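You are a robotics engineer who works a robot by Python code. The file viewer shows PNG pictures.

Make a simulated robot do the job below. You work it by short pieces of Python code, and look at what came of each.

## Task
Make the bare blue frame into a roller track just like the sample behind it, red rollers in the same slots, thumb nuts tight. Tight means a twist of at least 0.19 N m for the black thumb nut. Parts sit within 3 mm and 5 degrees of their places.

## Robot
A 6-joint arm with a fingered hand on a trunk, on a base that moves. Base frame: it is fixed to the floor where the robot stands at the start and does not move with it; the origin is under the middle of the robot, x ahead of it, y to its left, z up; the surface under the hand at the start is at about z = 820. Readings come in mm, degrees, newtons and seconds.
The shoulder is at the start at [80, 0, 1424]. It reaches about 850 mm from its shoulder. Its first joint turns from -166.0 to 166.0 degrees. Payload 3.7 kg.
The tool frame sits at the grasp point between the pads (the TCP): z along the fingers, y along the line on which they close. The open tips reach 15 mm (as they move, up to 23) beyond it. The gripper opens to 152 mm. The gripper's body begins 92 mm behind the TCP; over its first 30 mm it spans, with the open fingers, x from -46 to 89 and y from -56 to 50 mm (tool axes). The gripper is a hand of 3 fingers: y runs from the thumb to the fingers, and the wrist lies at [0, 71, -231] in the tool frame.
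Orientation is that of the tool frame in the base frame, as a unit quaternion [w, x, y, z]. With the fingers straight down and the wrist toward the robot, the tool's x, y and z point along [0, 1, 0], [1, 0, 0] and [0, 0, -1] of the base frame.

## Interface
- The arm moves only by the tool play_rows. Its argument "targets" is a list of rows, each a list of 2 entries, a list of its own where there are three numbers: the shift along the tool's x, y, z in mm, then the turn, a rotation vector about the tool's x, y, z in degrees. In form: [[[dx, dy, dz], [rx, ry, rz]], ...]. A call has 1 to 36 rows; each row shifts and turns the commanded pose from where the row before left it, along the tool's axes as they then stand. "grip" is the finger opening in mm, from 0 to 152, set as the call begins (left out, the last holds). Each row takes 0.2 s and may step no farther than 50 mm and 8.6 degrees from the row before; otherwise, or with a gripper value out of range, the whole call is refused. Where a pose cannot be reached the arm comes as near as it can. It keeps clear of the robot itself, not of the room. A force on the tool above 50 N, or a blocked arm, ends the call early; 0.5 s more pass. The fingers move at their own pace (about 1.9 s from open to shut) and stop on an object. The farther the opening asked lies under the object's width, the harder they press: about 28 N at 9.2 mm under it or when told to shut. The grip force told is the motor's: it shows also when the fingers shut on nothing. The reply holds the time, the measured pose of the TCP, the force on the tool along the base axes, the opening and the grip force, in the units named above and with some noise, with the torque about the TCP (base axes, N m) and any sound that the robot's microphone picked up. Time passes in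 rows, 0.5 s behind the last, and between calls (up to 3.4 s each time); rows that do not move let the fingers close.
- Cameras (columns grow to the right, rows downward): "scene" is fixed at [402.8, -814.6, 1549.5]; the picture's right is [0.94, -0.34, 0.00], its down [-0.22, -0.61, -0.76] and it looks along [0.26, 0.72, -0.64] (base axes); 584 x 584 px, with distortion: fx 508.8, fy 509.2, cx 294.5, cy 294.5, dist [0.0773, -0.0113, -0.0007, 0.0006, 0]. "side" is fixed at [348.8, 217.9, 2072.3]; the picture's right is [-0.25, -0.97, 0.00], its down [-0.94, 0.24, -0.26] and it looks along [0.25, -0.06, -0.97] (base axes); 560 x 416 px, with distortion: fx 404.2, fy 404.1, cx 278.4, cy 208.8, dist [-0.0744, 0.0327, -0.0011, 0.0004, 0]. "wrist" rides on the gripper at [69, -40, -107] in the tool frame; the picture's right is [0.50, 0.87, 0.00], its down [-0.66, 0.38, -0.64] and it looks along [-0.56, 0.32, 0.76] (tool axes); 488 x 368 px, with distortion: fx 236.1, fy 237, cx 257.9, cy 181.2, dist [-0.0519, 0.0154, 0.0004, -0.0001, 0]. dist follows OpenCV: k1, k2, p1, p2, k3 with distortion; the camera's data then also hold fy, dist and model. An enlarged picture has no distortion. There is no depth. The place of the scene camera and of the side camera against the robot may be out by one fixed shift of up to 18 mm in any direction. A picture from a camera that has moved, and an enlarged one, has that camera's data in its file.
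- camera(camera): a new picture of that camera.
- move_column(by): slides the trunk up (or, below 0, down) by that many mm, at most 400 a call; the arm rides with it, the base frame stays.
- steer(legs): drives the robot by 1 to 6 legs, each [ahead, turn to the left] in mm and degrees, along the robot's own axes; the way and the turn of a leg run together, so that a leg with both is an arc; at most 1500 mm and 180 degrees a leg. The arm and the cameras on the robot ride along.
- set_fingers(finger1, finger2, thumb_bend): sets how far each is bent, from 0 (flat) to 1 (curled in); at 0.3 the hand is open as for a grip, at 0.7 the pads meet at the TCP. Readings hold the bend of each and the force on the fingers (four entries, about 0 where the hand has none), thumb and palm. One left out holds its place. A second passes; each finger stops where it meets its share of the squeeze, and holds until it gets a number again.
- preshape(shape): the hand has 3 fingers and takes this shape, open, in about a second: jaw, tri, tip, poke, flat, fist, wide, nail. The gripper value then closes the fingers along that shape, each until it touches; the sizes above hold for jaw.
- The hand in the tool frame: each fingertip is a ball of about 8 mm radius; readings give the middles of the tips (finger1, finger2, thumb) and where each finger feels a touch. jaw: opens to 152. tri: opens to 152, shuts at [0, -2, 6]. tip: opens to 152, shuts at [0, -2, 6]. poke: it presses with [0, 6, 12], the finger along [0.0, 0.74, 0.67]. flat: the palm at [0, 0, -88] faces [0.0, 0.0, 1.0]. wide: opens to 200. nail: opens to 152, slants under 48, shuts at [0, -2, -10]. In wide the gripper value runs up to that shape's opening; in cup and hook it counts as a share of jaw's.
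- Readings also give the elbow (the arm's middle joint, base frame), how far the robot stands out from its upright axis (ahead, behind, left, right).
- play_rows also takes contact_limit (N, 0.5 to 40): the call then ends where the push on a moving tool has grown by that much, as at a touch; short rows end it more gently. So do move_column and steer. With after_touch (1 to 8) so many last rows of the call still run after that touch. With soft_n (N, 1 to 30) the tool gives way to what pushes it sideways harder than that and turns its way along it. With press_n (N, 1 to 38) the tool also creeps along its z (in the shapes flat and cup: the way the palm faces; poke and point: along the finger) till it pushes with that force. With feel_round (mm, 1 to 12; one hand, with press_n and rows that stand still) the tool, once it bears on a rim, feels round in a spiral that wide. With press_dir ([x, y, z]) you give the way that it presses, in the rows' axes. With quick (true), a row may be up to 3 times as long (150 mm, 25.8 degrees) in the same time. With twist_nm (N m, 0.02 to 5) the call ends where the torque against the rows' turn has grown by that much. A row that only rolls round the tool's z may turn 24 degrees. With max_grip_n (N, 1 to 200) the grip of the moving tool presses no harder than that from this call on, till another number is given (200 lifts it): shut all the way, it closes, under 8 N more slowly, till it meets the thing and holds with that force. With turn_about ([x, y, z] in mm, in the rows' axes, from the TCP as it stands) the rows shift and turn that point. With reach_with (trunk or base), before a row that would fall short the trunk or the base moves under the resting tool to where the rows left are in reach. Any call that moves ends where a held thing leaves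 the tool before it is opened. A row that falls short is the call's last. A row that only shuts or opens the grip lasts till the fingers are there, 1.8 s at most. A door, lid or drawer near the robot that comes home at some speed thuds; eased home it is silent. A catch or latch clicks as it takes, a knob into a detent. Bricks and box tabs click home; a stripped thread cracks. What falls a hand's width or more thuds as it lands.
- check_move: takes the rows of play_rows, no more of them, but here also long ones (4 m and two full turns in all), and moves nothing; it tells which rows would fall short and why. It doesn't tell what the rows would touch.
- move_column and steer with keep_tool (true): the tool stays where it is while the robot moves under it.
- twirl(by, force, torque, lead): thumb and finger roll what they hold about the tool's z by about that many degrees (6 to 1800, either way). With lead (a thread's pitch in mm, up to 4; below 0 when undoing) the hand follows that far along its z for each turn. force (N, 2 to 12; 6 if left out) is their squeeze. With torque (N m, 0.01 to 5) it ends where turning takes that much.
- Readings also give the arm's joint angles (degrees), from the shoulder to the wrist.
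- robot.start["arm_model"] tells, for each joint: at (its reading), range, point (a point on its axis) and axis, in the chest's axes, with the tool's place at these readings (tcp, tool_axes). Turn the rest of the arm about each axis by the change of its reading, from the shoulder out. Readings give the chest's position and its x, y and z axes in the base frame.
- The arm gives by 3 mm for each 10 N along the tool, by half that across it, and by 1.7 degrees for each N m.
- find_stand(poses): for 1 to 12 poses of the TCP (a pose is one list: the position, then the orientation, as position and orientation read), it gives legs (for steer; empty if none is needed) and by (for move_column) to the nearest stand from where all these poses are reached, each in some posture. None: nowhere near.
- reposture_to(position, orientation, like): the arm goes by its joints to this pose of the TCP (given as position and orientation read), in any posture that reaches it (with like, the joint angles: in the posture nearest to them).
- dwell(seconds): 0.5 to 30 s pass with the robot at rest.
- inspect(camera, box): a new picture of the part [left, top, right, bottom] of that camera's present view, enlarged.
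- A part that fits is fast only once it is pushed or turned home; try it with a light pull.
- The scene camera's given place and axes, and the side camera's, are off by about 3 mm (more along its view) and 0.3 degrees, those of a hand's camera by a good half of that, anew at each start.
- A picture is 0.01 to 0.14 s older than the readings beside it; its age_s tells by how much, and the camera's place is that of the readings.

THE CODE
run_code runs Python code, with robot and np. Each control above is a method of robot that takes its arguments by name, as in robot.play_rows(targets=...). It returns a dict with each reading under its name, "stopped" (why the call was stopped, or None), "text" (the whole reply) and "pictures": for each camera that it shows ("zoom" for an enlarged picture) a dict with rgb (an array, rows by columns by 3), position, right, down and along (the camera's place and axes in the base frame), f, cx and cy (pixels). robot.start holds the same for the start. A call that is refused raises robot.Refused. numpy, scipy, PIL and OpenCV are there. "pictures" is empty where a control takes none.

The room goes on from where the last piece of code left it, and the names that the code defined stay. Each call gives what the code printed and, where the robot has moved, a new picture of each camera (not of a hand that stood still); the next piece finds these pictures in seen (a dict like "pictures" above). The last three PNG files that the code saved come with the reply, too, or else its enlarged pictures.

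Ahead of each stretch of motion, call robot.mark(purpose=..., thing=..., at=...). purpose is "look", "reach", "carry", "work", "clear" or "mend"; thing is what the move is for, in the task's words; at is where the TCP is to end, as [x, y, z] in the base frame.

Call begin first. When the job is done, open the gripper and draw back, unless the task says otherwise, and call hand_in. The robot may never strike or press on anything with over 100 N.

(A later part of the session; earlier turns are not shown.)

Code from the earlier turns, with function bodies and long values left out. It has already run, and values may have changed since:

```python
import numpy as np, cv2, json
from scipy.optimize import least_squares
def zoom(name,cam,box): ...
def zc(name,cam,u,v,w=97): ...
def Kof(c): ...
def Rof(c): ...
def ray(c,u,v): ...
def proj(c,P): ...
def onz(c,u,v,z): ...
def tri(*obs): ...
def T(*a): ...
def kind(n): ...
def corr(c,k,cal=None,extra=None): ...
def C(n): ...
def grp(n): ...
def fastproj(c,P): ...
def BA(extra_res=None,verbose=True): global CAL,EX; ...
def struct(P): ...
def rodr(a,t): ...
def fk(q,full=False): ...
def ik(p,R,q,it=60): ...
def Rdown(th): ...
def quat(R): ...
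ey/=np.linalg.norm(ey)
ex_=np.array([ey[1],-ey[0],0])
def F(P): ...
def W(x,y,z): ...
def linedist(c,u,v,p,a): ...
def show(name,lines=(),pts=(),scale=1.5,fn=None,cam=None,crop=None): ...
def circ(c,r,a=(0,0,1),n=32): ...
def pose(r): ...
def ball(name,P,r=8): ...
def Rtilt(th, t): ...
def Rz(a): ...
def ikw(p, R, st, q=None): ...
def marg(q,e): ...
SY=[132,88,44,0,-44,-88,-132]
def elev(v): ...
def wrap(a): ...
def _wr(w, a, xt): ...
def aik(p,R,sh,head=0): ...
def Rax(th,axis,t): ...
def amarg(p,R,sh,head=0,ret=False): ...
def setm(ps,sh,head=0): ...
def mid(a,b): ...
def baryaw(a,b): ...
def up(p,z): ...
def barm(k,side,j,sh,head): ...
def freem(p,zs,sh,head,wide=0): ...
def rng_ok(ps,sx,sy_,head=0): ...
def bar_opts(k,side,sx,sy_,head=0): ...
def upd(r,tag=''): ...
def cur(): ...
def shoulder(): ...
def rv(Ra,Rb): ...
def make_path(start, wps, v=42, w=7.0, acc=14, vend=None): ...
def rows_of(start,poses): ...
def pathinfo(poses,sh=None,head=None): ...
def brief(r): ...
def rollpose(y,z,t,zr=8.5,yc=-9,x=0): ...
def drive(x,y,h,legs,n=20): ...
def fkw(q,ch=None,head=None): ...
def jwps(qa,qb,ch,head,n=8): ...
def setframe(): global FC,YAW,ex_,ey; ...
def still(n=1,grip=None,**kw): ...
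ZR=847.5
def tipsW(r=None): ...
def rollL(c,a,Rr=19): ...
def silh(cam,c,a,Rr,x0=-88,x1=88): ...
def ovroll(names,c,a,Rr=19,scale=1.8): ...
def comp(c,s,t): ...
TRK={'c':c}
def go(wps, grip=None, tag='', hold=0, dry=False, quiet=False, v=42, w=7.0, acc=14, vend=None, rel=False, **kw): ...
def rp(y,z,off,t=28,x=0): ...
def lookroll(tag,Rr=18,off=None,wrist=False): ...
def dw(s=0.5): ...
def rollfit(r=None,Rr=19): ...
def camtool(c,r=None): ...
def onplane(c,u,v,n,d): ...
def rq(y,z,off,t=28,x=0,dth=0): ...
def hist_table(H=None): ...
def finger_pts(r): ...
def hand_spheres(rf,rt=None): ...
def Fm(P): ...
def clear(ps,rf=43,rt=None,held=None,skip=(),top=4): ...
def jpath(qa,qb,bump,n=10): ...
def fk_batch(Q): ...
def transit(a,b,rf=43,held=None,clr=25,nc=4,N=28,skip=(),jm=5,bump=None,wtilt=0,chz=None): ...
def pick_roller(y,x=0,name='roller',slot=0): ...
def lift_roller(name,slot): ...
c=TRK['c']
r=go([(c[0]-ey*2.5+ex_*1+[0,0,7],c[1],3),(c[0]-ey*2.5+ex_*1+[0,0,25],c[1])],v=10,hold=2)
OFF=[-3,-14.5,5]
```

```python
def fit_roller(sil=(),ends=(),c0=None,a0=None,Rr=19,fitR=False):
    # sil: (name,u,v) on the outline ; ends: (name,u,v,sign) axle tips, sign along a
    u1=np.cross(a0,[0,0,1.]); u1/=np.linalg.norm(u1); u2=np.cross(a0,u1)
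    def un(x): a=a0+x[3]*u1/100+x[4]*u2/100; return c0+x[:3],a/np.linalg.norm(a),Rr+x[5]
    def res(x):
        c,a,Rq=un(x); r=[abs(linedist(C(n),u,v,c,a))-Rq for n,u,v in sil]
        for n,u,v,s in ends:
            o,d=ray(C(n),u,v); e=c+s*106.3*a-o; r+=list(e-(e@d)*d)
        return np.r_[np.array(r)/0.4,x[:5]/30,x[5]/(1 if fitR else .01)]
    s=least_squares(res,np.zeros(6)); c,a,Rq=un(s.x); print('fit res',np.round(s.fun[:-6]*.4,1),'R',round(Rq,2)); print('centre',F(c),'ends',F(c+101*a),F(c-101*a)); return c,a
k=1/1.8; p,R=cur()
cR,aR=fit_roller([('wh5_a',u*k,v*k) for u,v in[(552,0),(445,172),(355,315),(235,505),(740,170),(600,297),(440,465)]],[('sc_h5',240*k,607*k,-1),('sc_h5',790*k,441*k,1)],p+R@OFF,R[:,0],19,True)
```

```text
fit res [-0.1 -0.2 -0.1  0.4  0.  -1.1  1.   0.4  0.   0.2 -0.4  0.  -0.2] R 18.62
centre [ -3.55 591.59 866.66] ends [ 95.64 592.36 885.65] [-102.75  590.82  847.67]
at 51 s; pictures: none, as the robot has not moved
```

```python
robot.mark(purpose='mend',thing='red roller',at=(cur()[0]+[0,0,-20]).round().tolist())
c=TRK['c']; d=-ey*2.5+ex_*1.5
r=go([(c[0]+d+[0,0,-6],c[1],3),(c[0]+d+[0,0,-19],c[1])],v=6,hold=2,contact_limit=12); print('   ',r.get('touch'),r.get('mean force'))
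zc('sc_k','scene',208,150,97); ovroll(['sc_k'],W(0,588,ZR),ex_,18.6)
```

```text
t 53.1 stop None | p [659.3 692.4 861.6] F() [  4.72 575.45 861.6 ] thumb az 85.76 z [-0.0457, -0.4846, -0.8736] | force [4.6, -2.3, 0.9] M [-0.03, 0.22, 0.22] | w 41.6 gf 18.4 [14.1, 11.8, 0.1, 0.1, 22.9, 0.0] tips [[10.4, 6.6, 7.4], [-10.8, 6.5, -1.1], [1.1, -42.0, 6.4]] q [-36.8, 33.0, 0.0, 39.6, 6.6, -63.7, 146.6] chest [323.5, 348.7, 1475.1]
   n 6 stop None err [ 2.1  -1.42 -1.12] rot err [-0.08  0.5   0.73] | vs cmd [ 2.1  -1.42 -1.12]
    [[10.4, 0.4, 7.3], [-10.3, -0.5, 6.6], [-0.3, -36.2, 7.2]] [4.51, -3.07, 1.26]
at 53 s; pictures: scene, wrist, side, ov_sc_k.png
```

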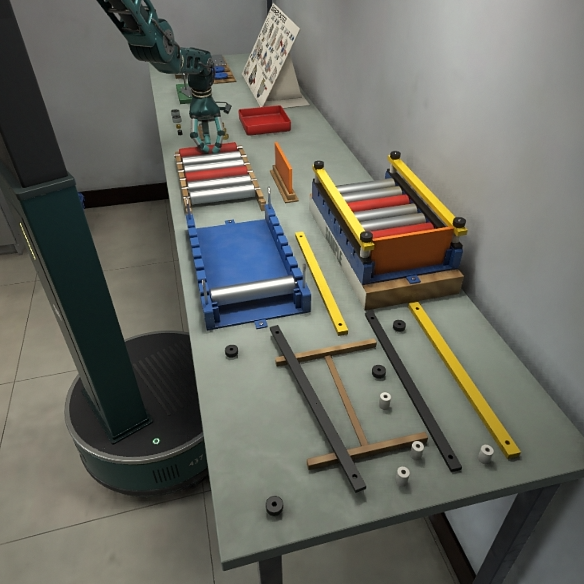

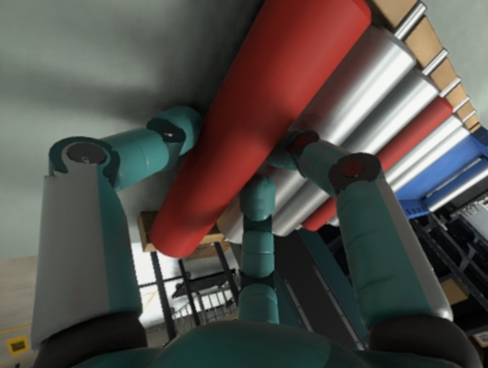

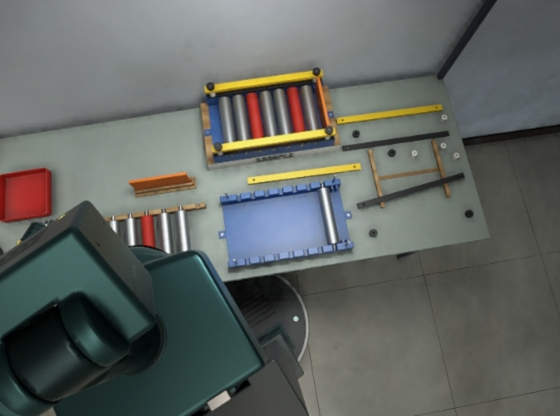

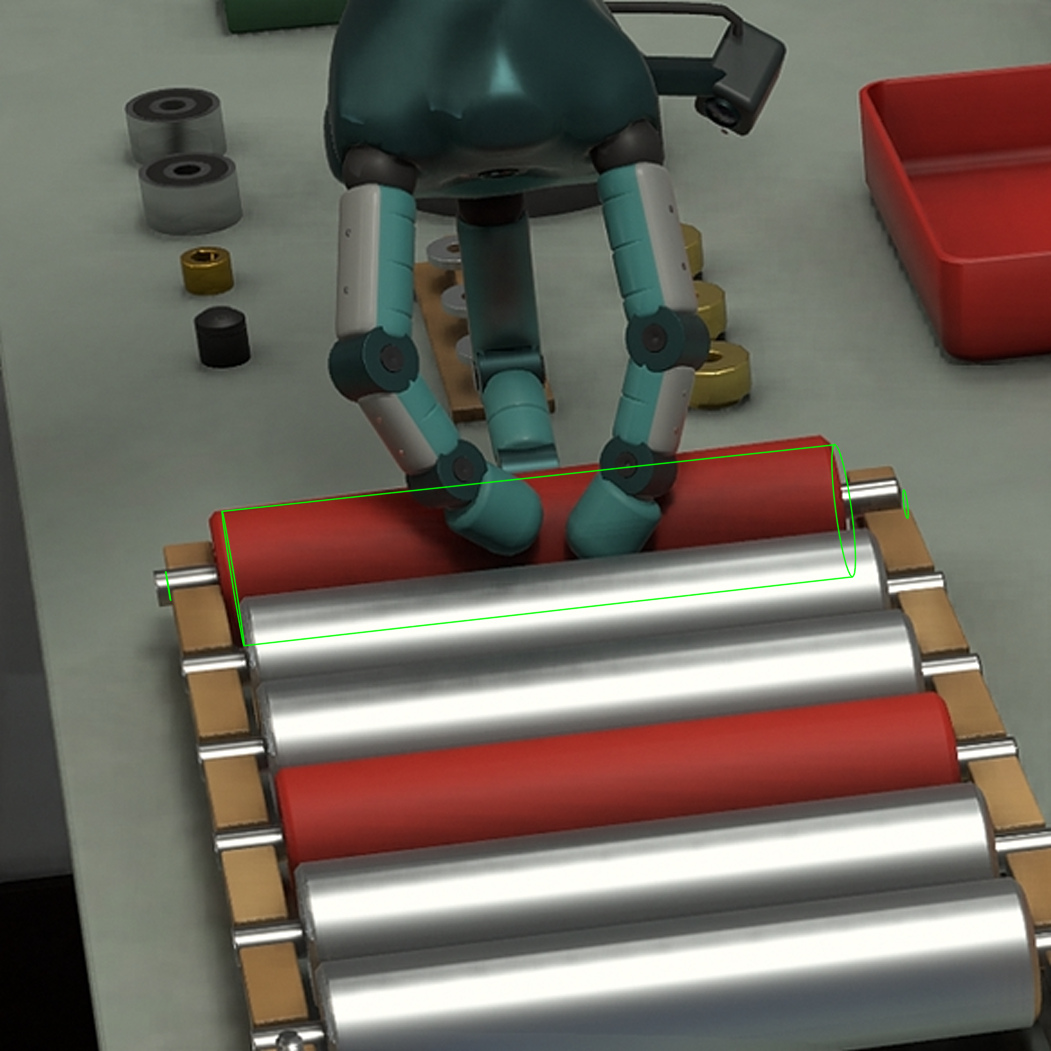

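```python
def sf(**kw):
    r=upd(robot.set_fingers(**kw)); brief(r); print('   touch',r.get('touch'),'bend',r['bend']); return r
r=sf(finger1=0.59,finger2=0.59,thumb_bend=0.505)
zc('sc_k','scene',208,150,97); zoom('w8_a','wrist',[100,0,420,241]); ovroll(['sc_k','w8_a'],W(-2,588,ZR),ex_,18.6)
```

```text
t 54.4 stop None | p [656.3 695.3 861.1] F() [  1.47 578.07 861.1 ] thumb az 85.10 z [-0.0462, -0.4826, -0.8746] | force [0.8, 0.3, 0.1] M [0.02, 0.02, 0.0] | w 50.8 gf 0.1 [0.0, 0.0, 0.1, 0.1, 0.0, 0.0] tips [[25.0, 13.9, 6.5], [-22.3, 12.9, 3.2], [0.1, -45.7, 6.1]] q [-37.0, 32.8, 0.0, 40.0, 6.3, -63.5, 147.5] chest [322.5, 348.7, 1476.2]
   touch None bend [0.59, 0.61, 0.5]
at 54 s; pictures: scene, wrist, side, ov_sc_k.png, ov_w8_a.png
```

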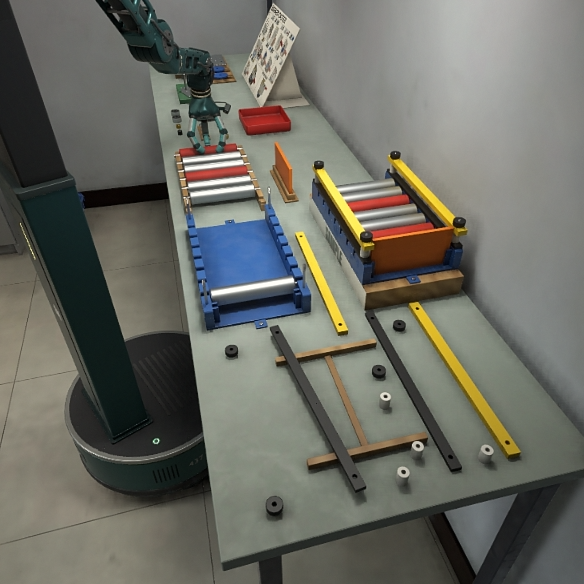

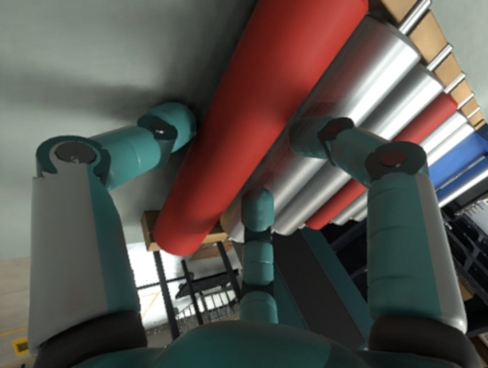

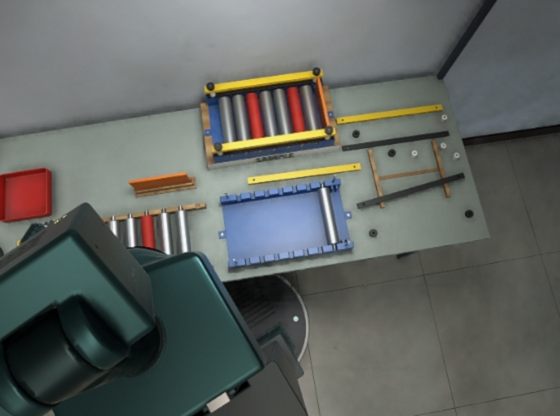

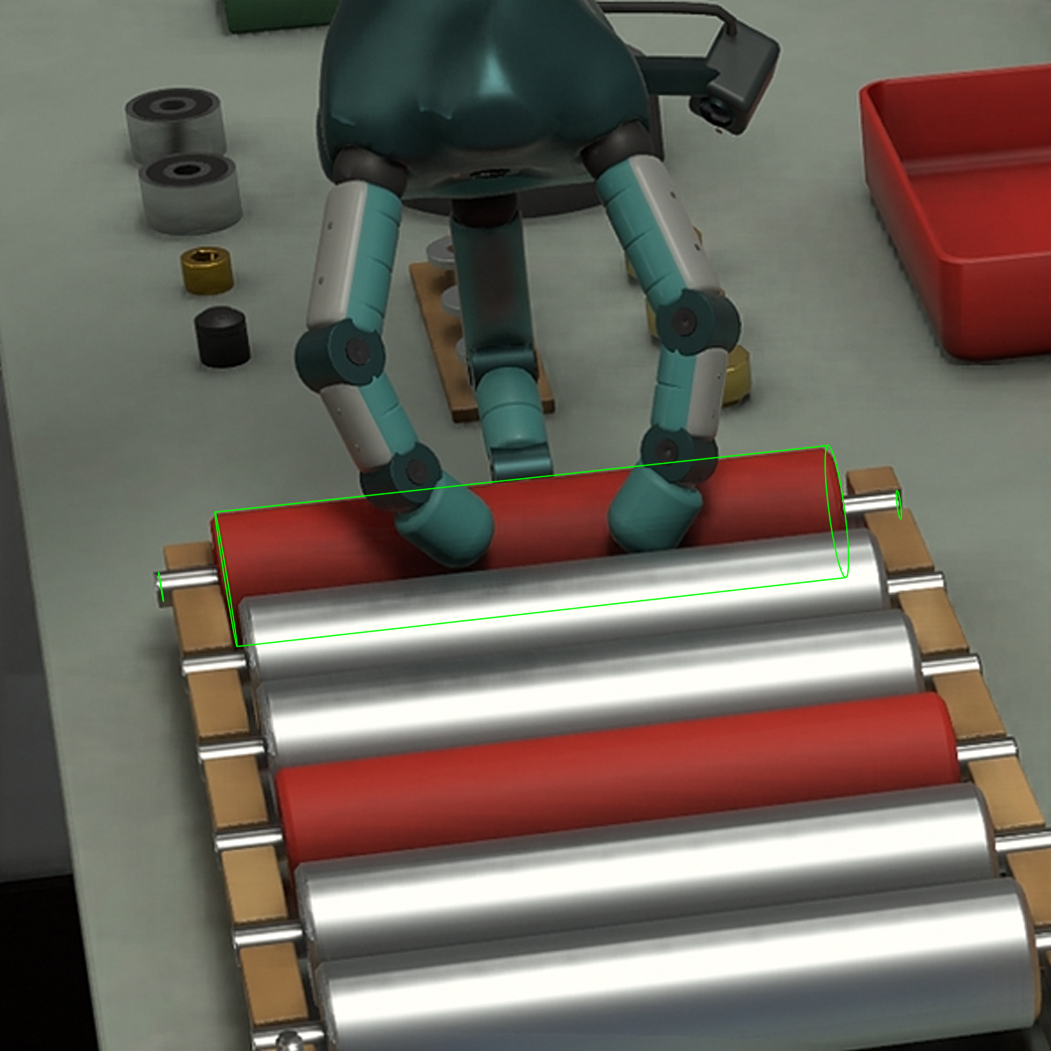

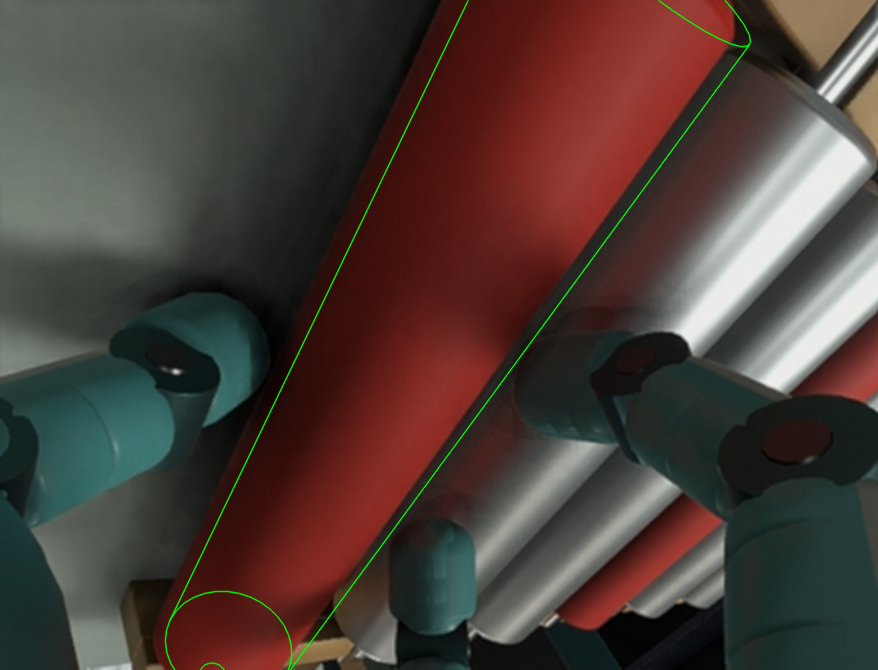

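```python
g=rq(589.5,847,[0,-13.3,5.5],29,-2.3)
TRK['c']=(TRK['c'][0],TRK['c'][1]); print(cur()[0]-TRK['c'][0])
r=go([g],v=5,rel=True,hold=1); p,R=cur(); print(R.T@(W(-2.3,589.5,847)-p))
```

```text
[-0.9   1.48 -1.62]
t 55.1 stop None | p [653.1 697.  858.6] F() [ -1.88 579.47 858.6 ] thumb az 84.94 z [-0.0448, -0.4844, -0.8737] | force [-0.1, -0.4, 0.2] M [0.0, -0.07, -0.01] | w 51.1 gf 0.0 [0.1, 0.1, 0.0, 0.0, 0.0, 0.0] tips [[25.1, 14.6, 5.8], [-24.9, 14.2, 6.7], [0.1, -45.7, 6.1]] q [-37.5, 33.5, 0.0, 38.0, 6.3, -62.2, 147.9] chest [322.7, 348.8, 1476.2]
   n 3 stop None err [ 0.32 -1.1   0.34] rot err [-0.1   0.1   0.12] | vs cmd [-0.58  0.38 -1.28]
[ -0.38 -14.41   5.26]
at 55 s; pictures: scene, wrist, side
```

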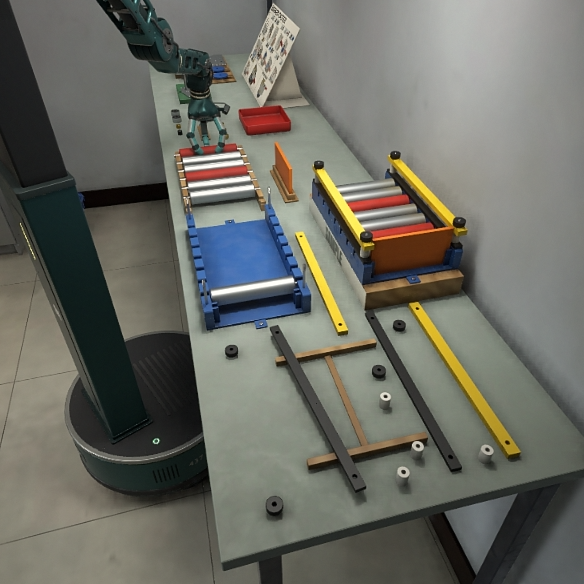

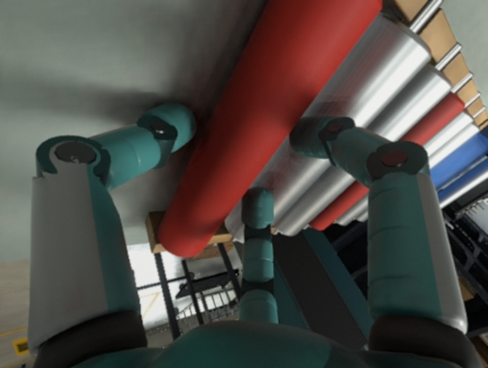

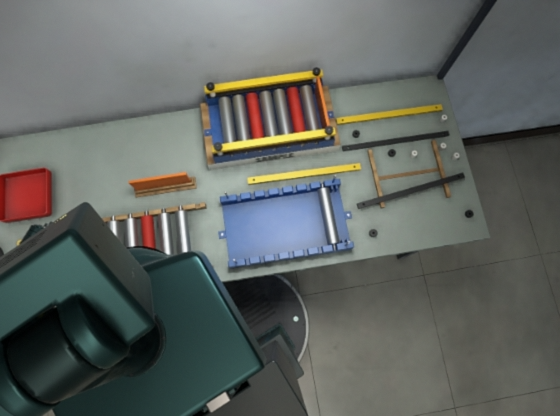

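```python
r=sf(thumb_bend=0.68)
```

```text
t 56.4 stop None | p [654.8 698.6 858.5] F() [ -0.33 581.22 858.5 ] thumb az 84.84 z [-0.0471, -0.4808, -0.8756] | force [0.0, 1.7, 0.6] M [0.03, 0.02, -0.05] | w 41.9 gf 5.3 [2.0, 2.3, 0.0, 0.0, 6.3, 0.0] tips [[25.9, 14.8, 6.1], [-26.1, 15.1, 6.6], [0.2, -35.0, 12.9]] q [-37.5, 33.5, 0.0, 38.1, 6.4, -62.2, 147.9] chest [323.4, 349.7, 1475.2]
   touch [[26.6, 8.3, 7.2], [-26.9, 7.7, 8.1], [0.3, -28.6, 10.9]] bend [0.59, 0.59, 0.63]
at 56 s; pictures: scene, wrist, side
```

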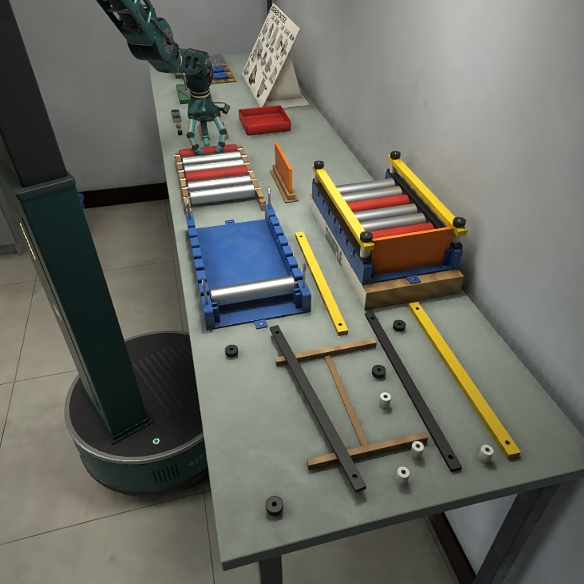

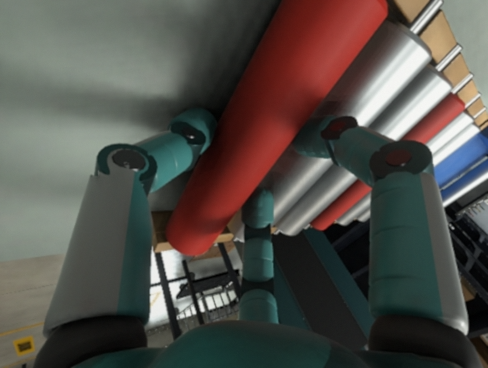

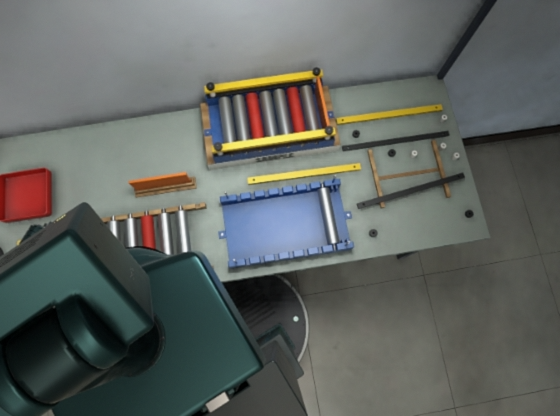

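```python
r=dw(0.7)
```

```text
t 57.1 stop None | p [654.8 698.7 858.8] F() [ -0.34 581.32 858.8 ] thumb az 84.62 z [-0.0418, -0.481, -0.8757] | force [0.0, 2.5, 0.1] M [0.04, 0.07, 0.0] | w 41.8 gf 5.1 [1.6, 3.1, 0.0, 0.1, 6.3, 0.0] tips [[25.9, 14.8, 6.1], [-24.2, 15.4, 6.5], [0.2, -35.0, 12.9]] q [-37.6, 33.4, 0.0, 38.4, 6.1, -62.2, 148.3] chest [323.4, 349.5, 1475.2]
   touch [[25.8, 7.6, 7.3], [-25.1, 8.0, 8.1], [0.1, -28.7, 11.3]] bend [0.59, 0.59, 0.63] mean [0.29, 2.83, 0.48]
at 57 s; pictures: scene, wrist, side
```

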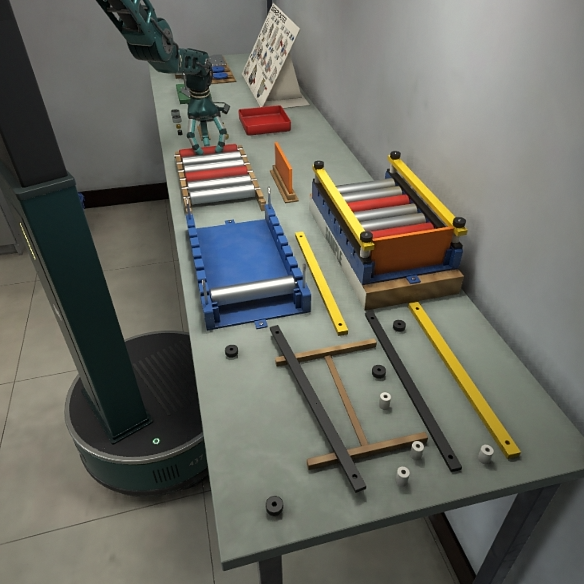

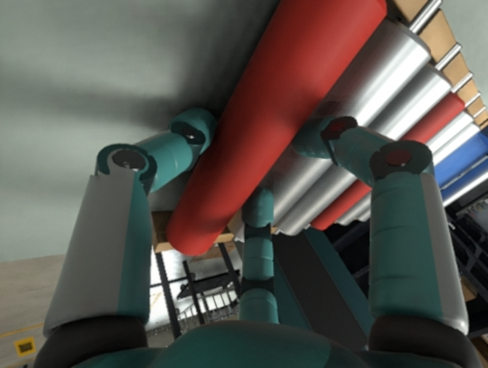

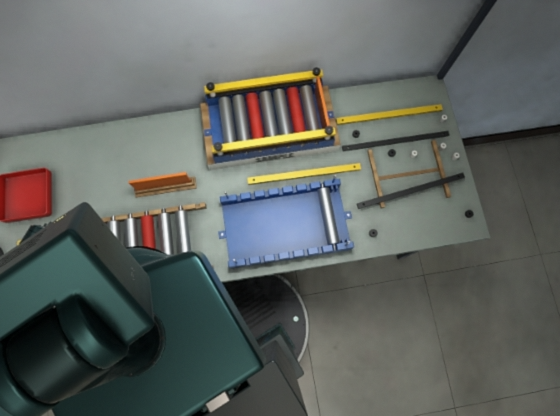

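```python
r=still(4,grip=0,max_grip_n=18); print(r.get('touch'),r['bend'])
```

```text
t 58.3 stop None | p [654.5 698.7 858.6] F() [ -0.64 581.29 858.6 ] thumb az 84.59 z [-0.0398, -0.4811, -0.8757] | force [0.8, 2.2, -0.1] M [0.01, 0.01, 0.07] | w 26.6 gf 0.0 [4.4, 7.0, 0.0, 0.0, 13.8, 0.0] tips [[24.9, 14.5, 8.3], [-24.6, 14.2, 8.0], [-0.5, -34.3, 11.1]] q [-37.7, 33.3, 0.0, 38.6, 6.0, -62.2, 148.3] chest [323.4, 349.5, 1475.2]
[[24.8, 7.6, 7.5], [-24.9, 7.9, 8.9], [-0.2, -29.1, 10.4]] [0.59, 0.59, 0.61]
at 58 s; pictures: scene, wrist, side
```

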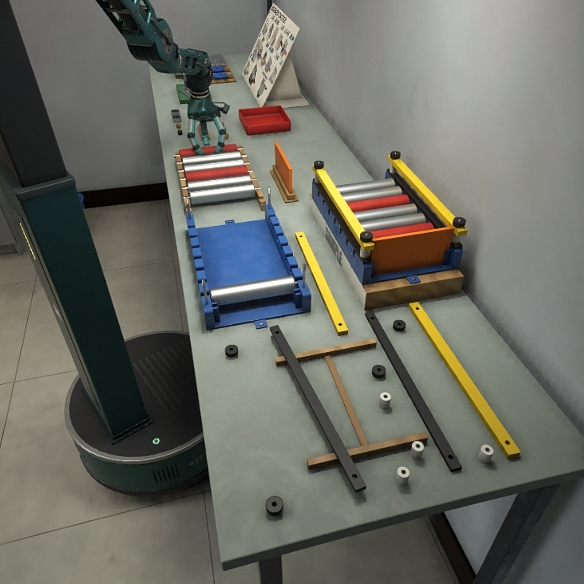

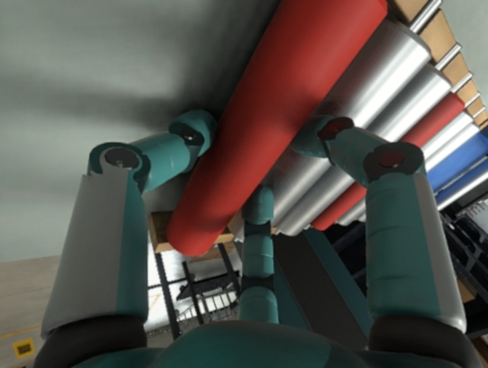

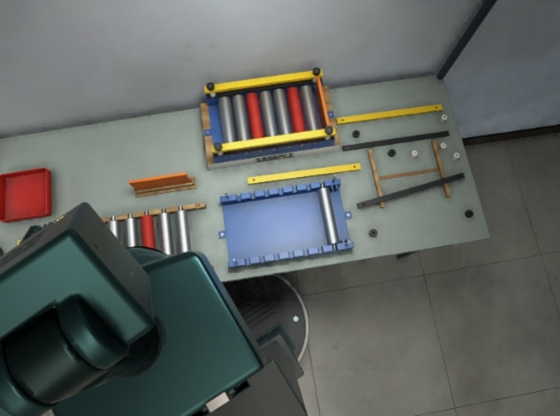

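```python
r=dw(0.8)
```

```text
t 59.1 stop None | p [652.6 697.  858.1] F() [ -2.37 579.42 858.1 ] thumb az 84.59 z [-0.0399, -0.4828, -0.8748] | force [0.7, 1.5, 0.7] M [0.01, -0.05, -0.01] | w 28.6 gf 2.7 [4.5, 4.7, 0.1, 0.1, 10.1, 0.1] tips [[24.2, 14.1, 8.8], [-23.9, 14.4, 8.0], [0.2, -35.0, 9.1]] q [-37.7, 33.2, 0.0, 38.7, 5.8, -62.3, 148.3] chest [323.3, 349.2, 1475.2]
   touch [[23.7, 8.1, 8.2], [-23.7, 8.4, 9.2], [-0.2, -30.4, 8.6]] bend [0.59, 0.59, 0.59] mean [0.8, 1.89, 0.31]
at 59 s; pictures: scene, wrist, side
```

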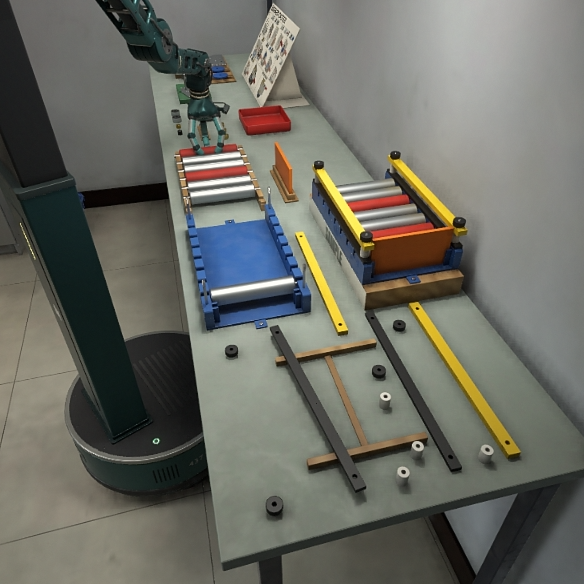

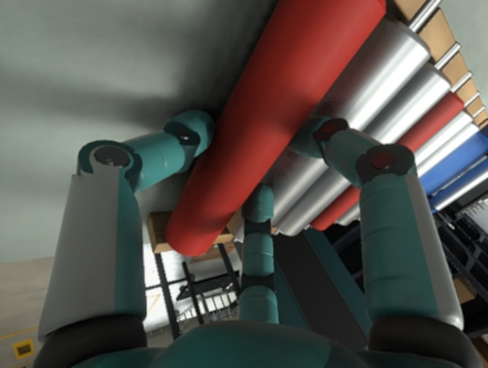

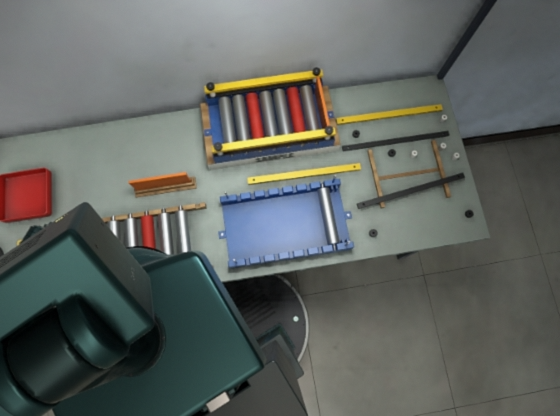

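```python
r=dw(1.2)
```

```text
t 60.3 stop None | p [652.4 695.7 858.3] F() [ -2.46 578.11 858.3 ] thumb az 84.52 z [-0.0443, -0.4826, -0.8747] | force [0.4, -2.1, 0.7] M [-0.01, 0.01, -0.03] | w 32.3 gf 18.0 [14.0, 14.6, 0.0, 0.0, 27.3, 0.0] tips [[21.6, 11.7, 6.7], [-20.7, 12.6, 6.6], [0.4, -35.9, 8.9]] q [-37.7, 33.2, 0.0, 38.4, 5.8, -62.1, 148.4] chest [323.1, 347.7, 1476.6]
   touch [[21.2, 7.4, 7.2], [-20.8, 6.9, 8.7], [0.3, -30.6, 8.2]] bend [0.61, 0.61, 0.58] mean [0.66, -0.33, 0.4]
at 60 s; pictures: scene, wrist, side
```

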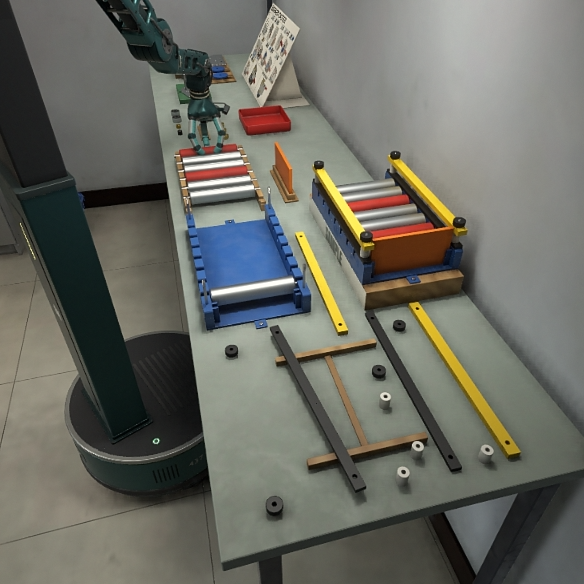

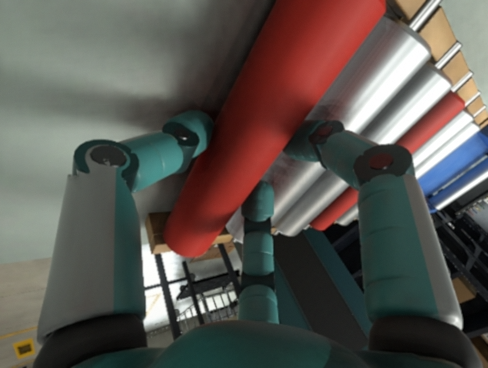

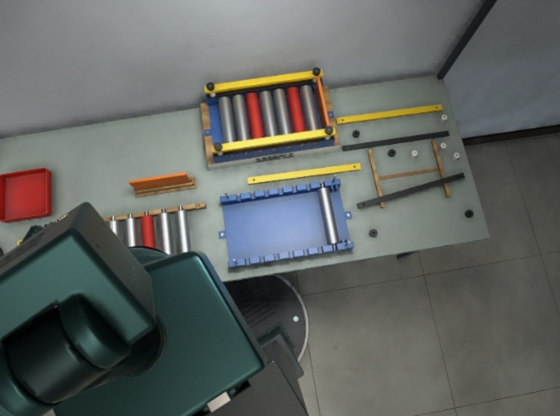

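```python
robot.mark(purpose='carry',thing='red roller',at=rq(-88,858,[0,-12,8],35)[0].round().tolist())
c=TRK['c']; d=ex_*2-ey*0.5
r=go([(c[0]+d+[0,0,6],c[1],3),(c[0]+d+[0,0,25],c[1])],v=10,hold=2); print('   ',r.get('touch'),rollfit(),r.get('mean force'))
OFF=[0,*rollfit()]; lookroll('h6',18.6,wrist=True)
```

```text
t 61.8 stop None | p [656.  696.9 882.5] F() [  1.02 579.63 882.5 ] thumb az 84.52 z [-0.0443, -0.4826, -0.8747] | force [-0.3, -0.2, -2.2] M [-0.01, 0.02, -0.01] | w 32.8 gf 18.7 [13.4, 14.7, 0.0, 0.1, 29.0, 0.0] tips [[19.9, 12.5, 6.7], [-20.7, 12.6, 6.6], [0.4, -35.9, 8.9]] q [-37.4, 30.4, 0.0, 49.7, 5.5, -70.6, 148.9] chest [323.2, 348.1, 1476.6]
   n 5 stop None err [ 0.37  0.96 -2.38] rot err [0.02 0.14 0.02] | vs cmd [ 0.37  0.96 -2.38]
    [[20.1, 6.3, 7.0], [-20.8, 7.2, 8.0], [-0.1, -30.7, 8.6]] [-11.67   7.78] [-0.2, -0.09, -1.93]
roller at [  1.06 586.08 870.04] ends [102.06 585.76 870.22] [-99.94 586.4  869.87]
at 62 s; pictures: scene, wrist, side, ov_sc_h6.png, ov_sd_h6.png, ov_wh6_a.png
```

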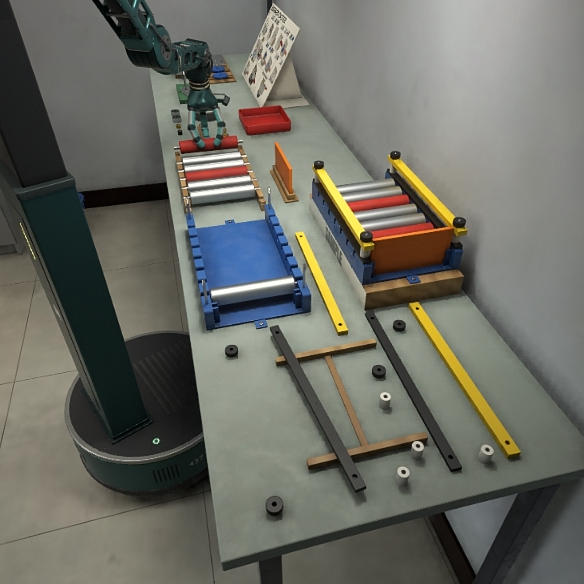

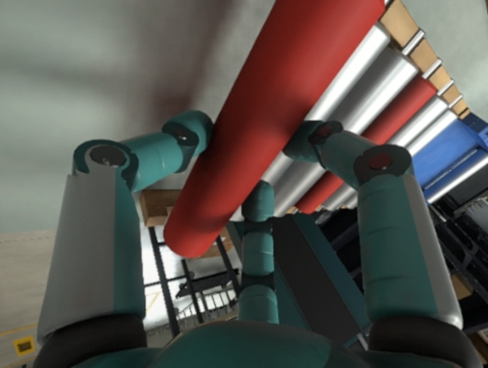

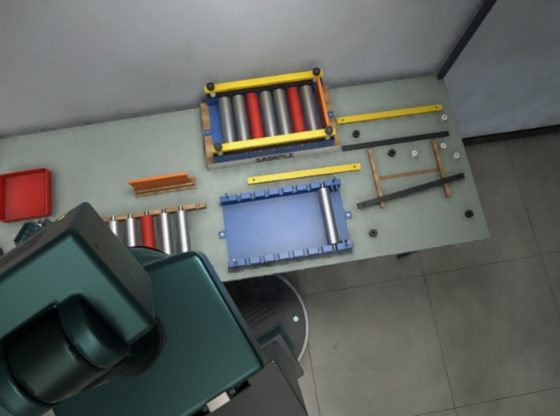

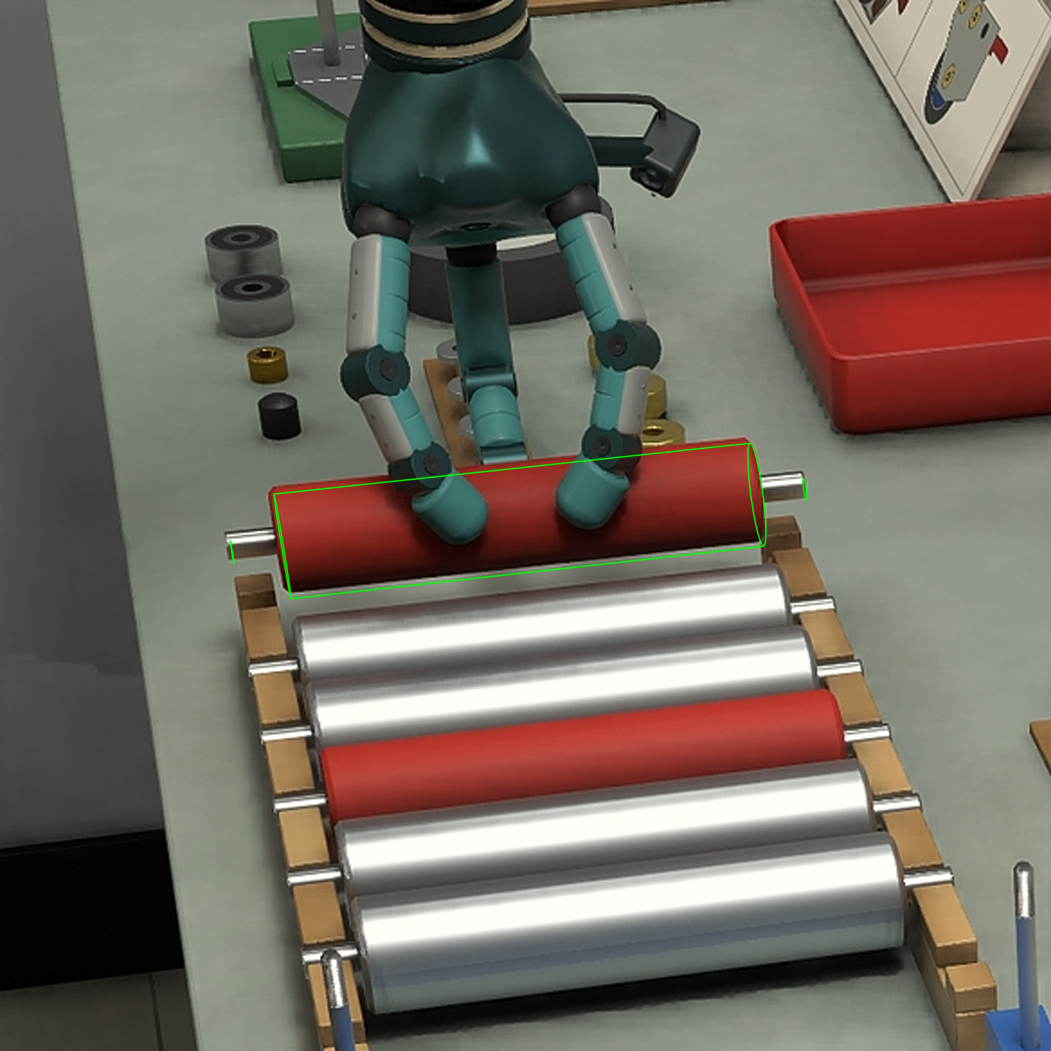

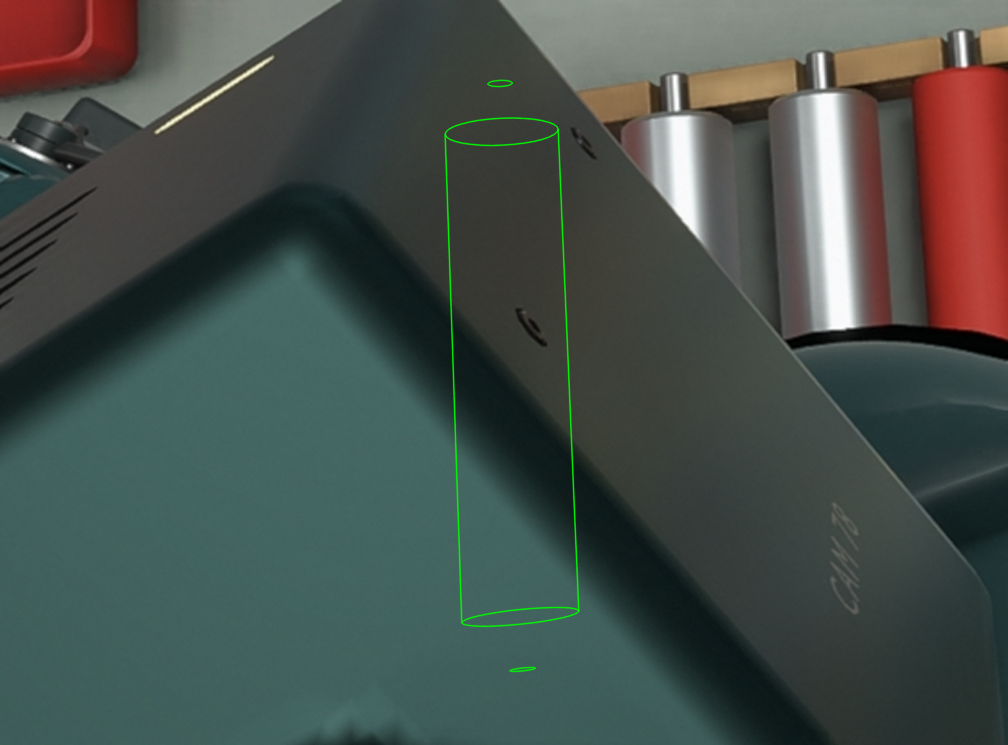

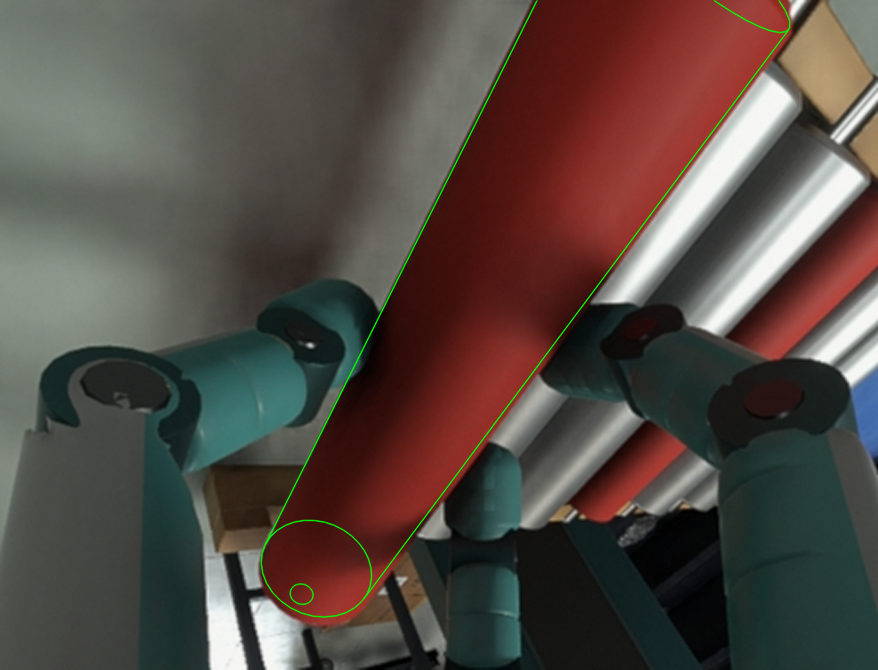

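```python
OFF=[-1.3,-11.7,5.8]
def rollheld(off): return np.array([(off[0]+x,off[1],off[2],19) for x in(-70,-35,0,35,70)]+[(off[0]+x,off[1],off[2],5) for x in(-102,-95,95,102)])
def carry_wp(y0,slot,off,t=38):
    wp=[rq(y0-4,915 if y0>400 else 935,off,29)+(30,),rq(min(225,y0-40),951,off,32)+(40,)]
    if slot<100: wp+=[rq(135,951,off,35)+(30,),rq(slot,915 if slot<40 else 930,off,t)+(25,)]
    else: wp+=[rq(slot,951,off,35)+(14,)]
    return wp+[rq(slot,884,off,t)]
wp=carry_wp(586,-88,OFF); ps=make_path(TRK['c'],wp,v=36,acc=10); print(pathinfo(ps),clear(ps,24,36,rollheld(OFF),skip=('rack',)))
print([F(p+R@OFF).round().tolist() for p,R in ps]); print([round(amarg(*rq(y,857,OFF,38),*shoulder())) for y in SY])
```

```text
n=24 margin 4.5 at row 14 q=[  29.  -11.    0.  121.    6. -111.   86.] maxstep 10 [('wallN', (6.3, 23, 41)), ('wallF', (6.3, 23, 45)), ('studC', (16.7, 13, 45)), ('studD', (16.7, 13, 41))]
[[-0.0, 585.0, 883.0], [-0.0, 583.0, 901.0], [-0.0, 563.0, 917.0], [0.0, 528.0, 920.0], [-0.0, 494.0, 924.0], [0.0, 459.0, 927.0], [-0.0, 424.0, 931.0], [-0.0, 389.0, 934.0], [-0.0, 354.0, 938.0], [0.0, 319.0, 941.0], [-0.0, 284.0, 945.0], [-0.0, 250.0, 948.0], [-0.0, 215.0, 950.0], [-0.0, 179.0, 951.0], [-0.0, 144.0, 950.0], [-0.0, 109.0, 947.0], [0.0, 75.0, 941.0], [0.0, 40.0, 936.0], [0.0, 5.0, 930.0], [-0.0, -29.0, 924.0], [0.0, -63.0, 919.0], [-0.0, -86.0, 908.0], [-0.0, -88.0, 892.0], [-0.0, -88.0, 884.0]]
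[15, 18, 19, 19, 19, 20, 22]
at 62 s; pictures: none, as the robot has not moved
```

```python
r=go(wp,v=36,acc=10,hold=2); print(r.get('touch'),rollfit())
lookroll('h7',18.6)
```

```text
t 67.2 stop None | p [596.   27.4 896.1] F() [  2.41 -92.55 896.1 ] thumb az 84.99 z [-0.0574, -0.6095, -0.7907] | force [-0.2, 1.3, -2.6] M [0.0, 0.0, 0.01] | w 31.8 gf 18.4 [14.1, 14.6, 0.0, 0.1, 29.9, 0.1] tips [[19.4, 10.6, 5.9], [-18.6, 11.0, 7.5], [0.2, -36.9, 9.2]] q [69.6, 5.5, 0.0, 88.2, 1.4, -95.3, 43.4] chest [323.4, 347.3, 1476.6]
   n 26 stop None err [1.21 0.99 0.33] rot err [0.27 0.15 0.09] | vs cmd [1.21 0.99 0.33]
[[19.0, 5.9, 6.8], [-19.4, 5.2, 7.4], [1.0, -32.6, 8.8]] [-13.05   7.95]
roller at [  1.06 -86.85 884.36] ends [102.06 -86.69 884.04] [-99.93 -87.01 884.67]
at 67 s; pictures: scene, wrist, side, ov_sc_h7.png, ov_sd_h7.png
```

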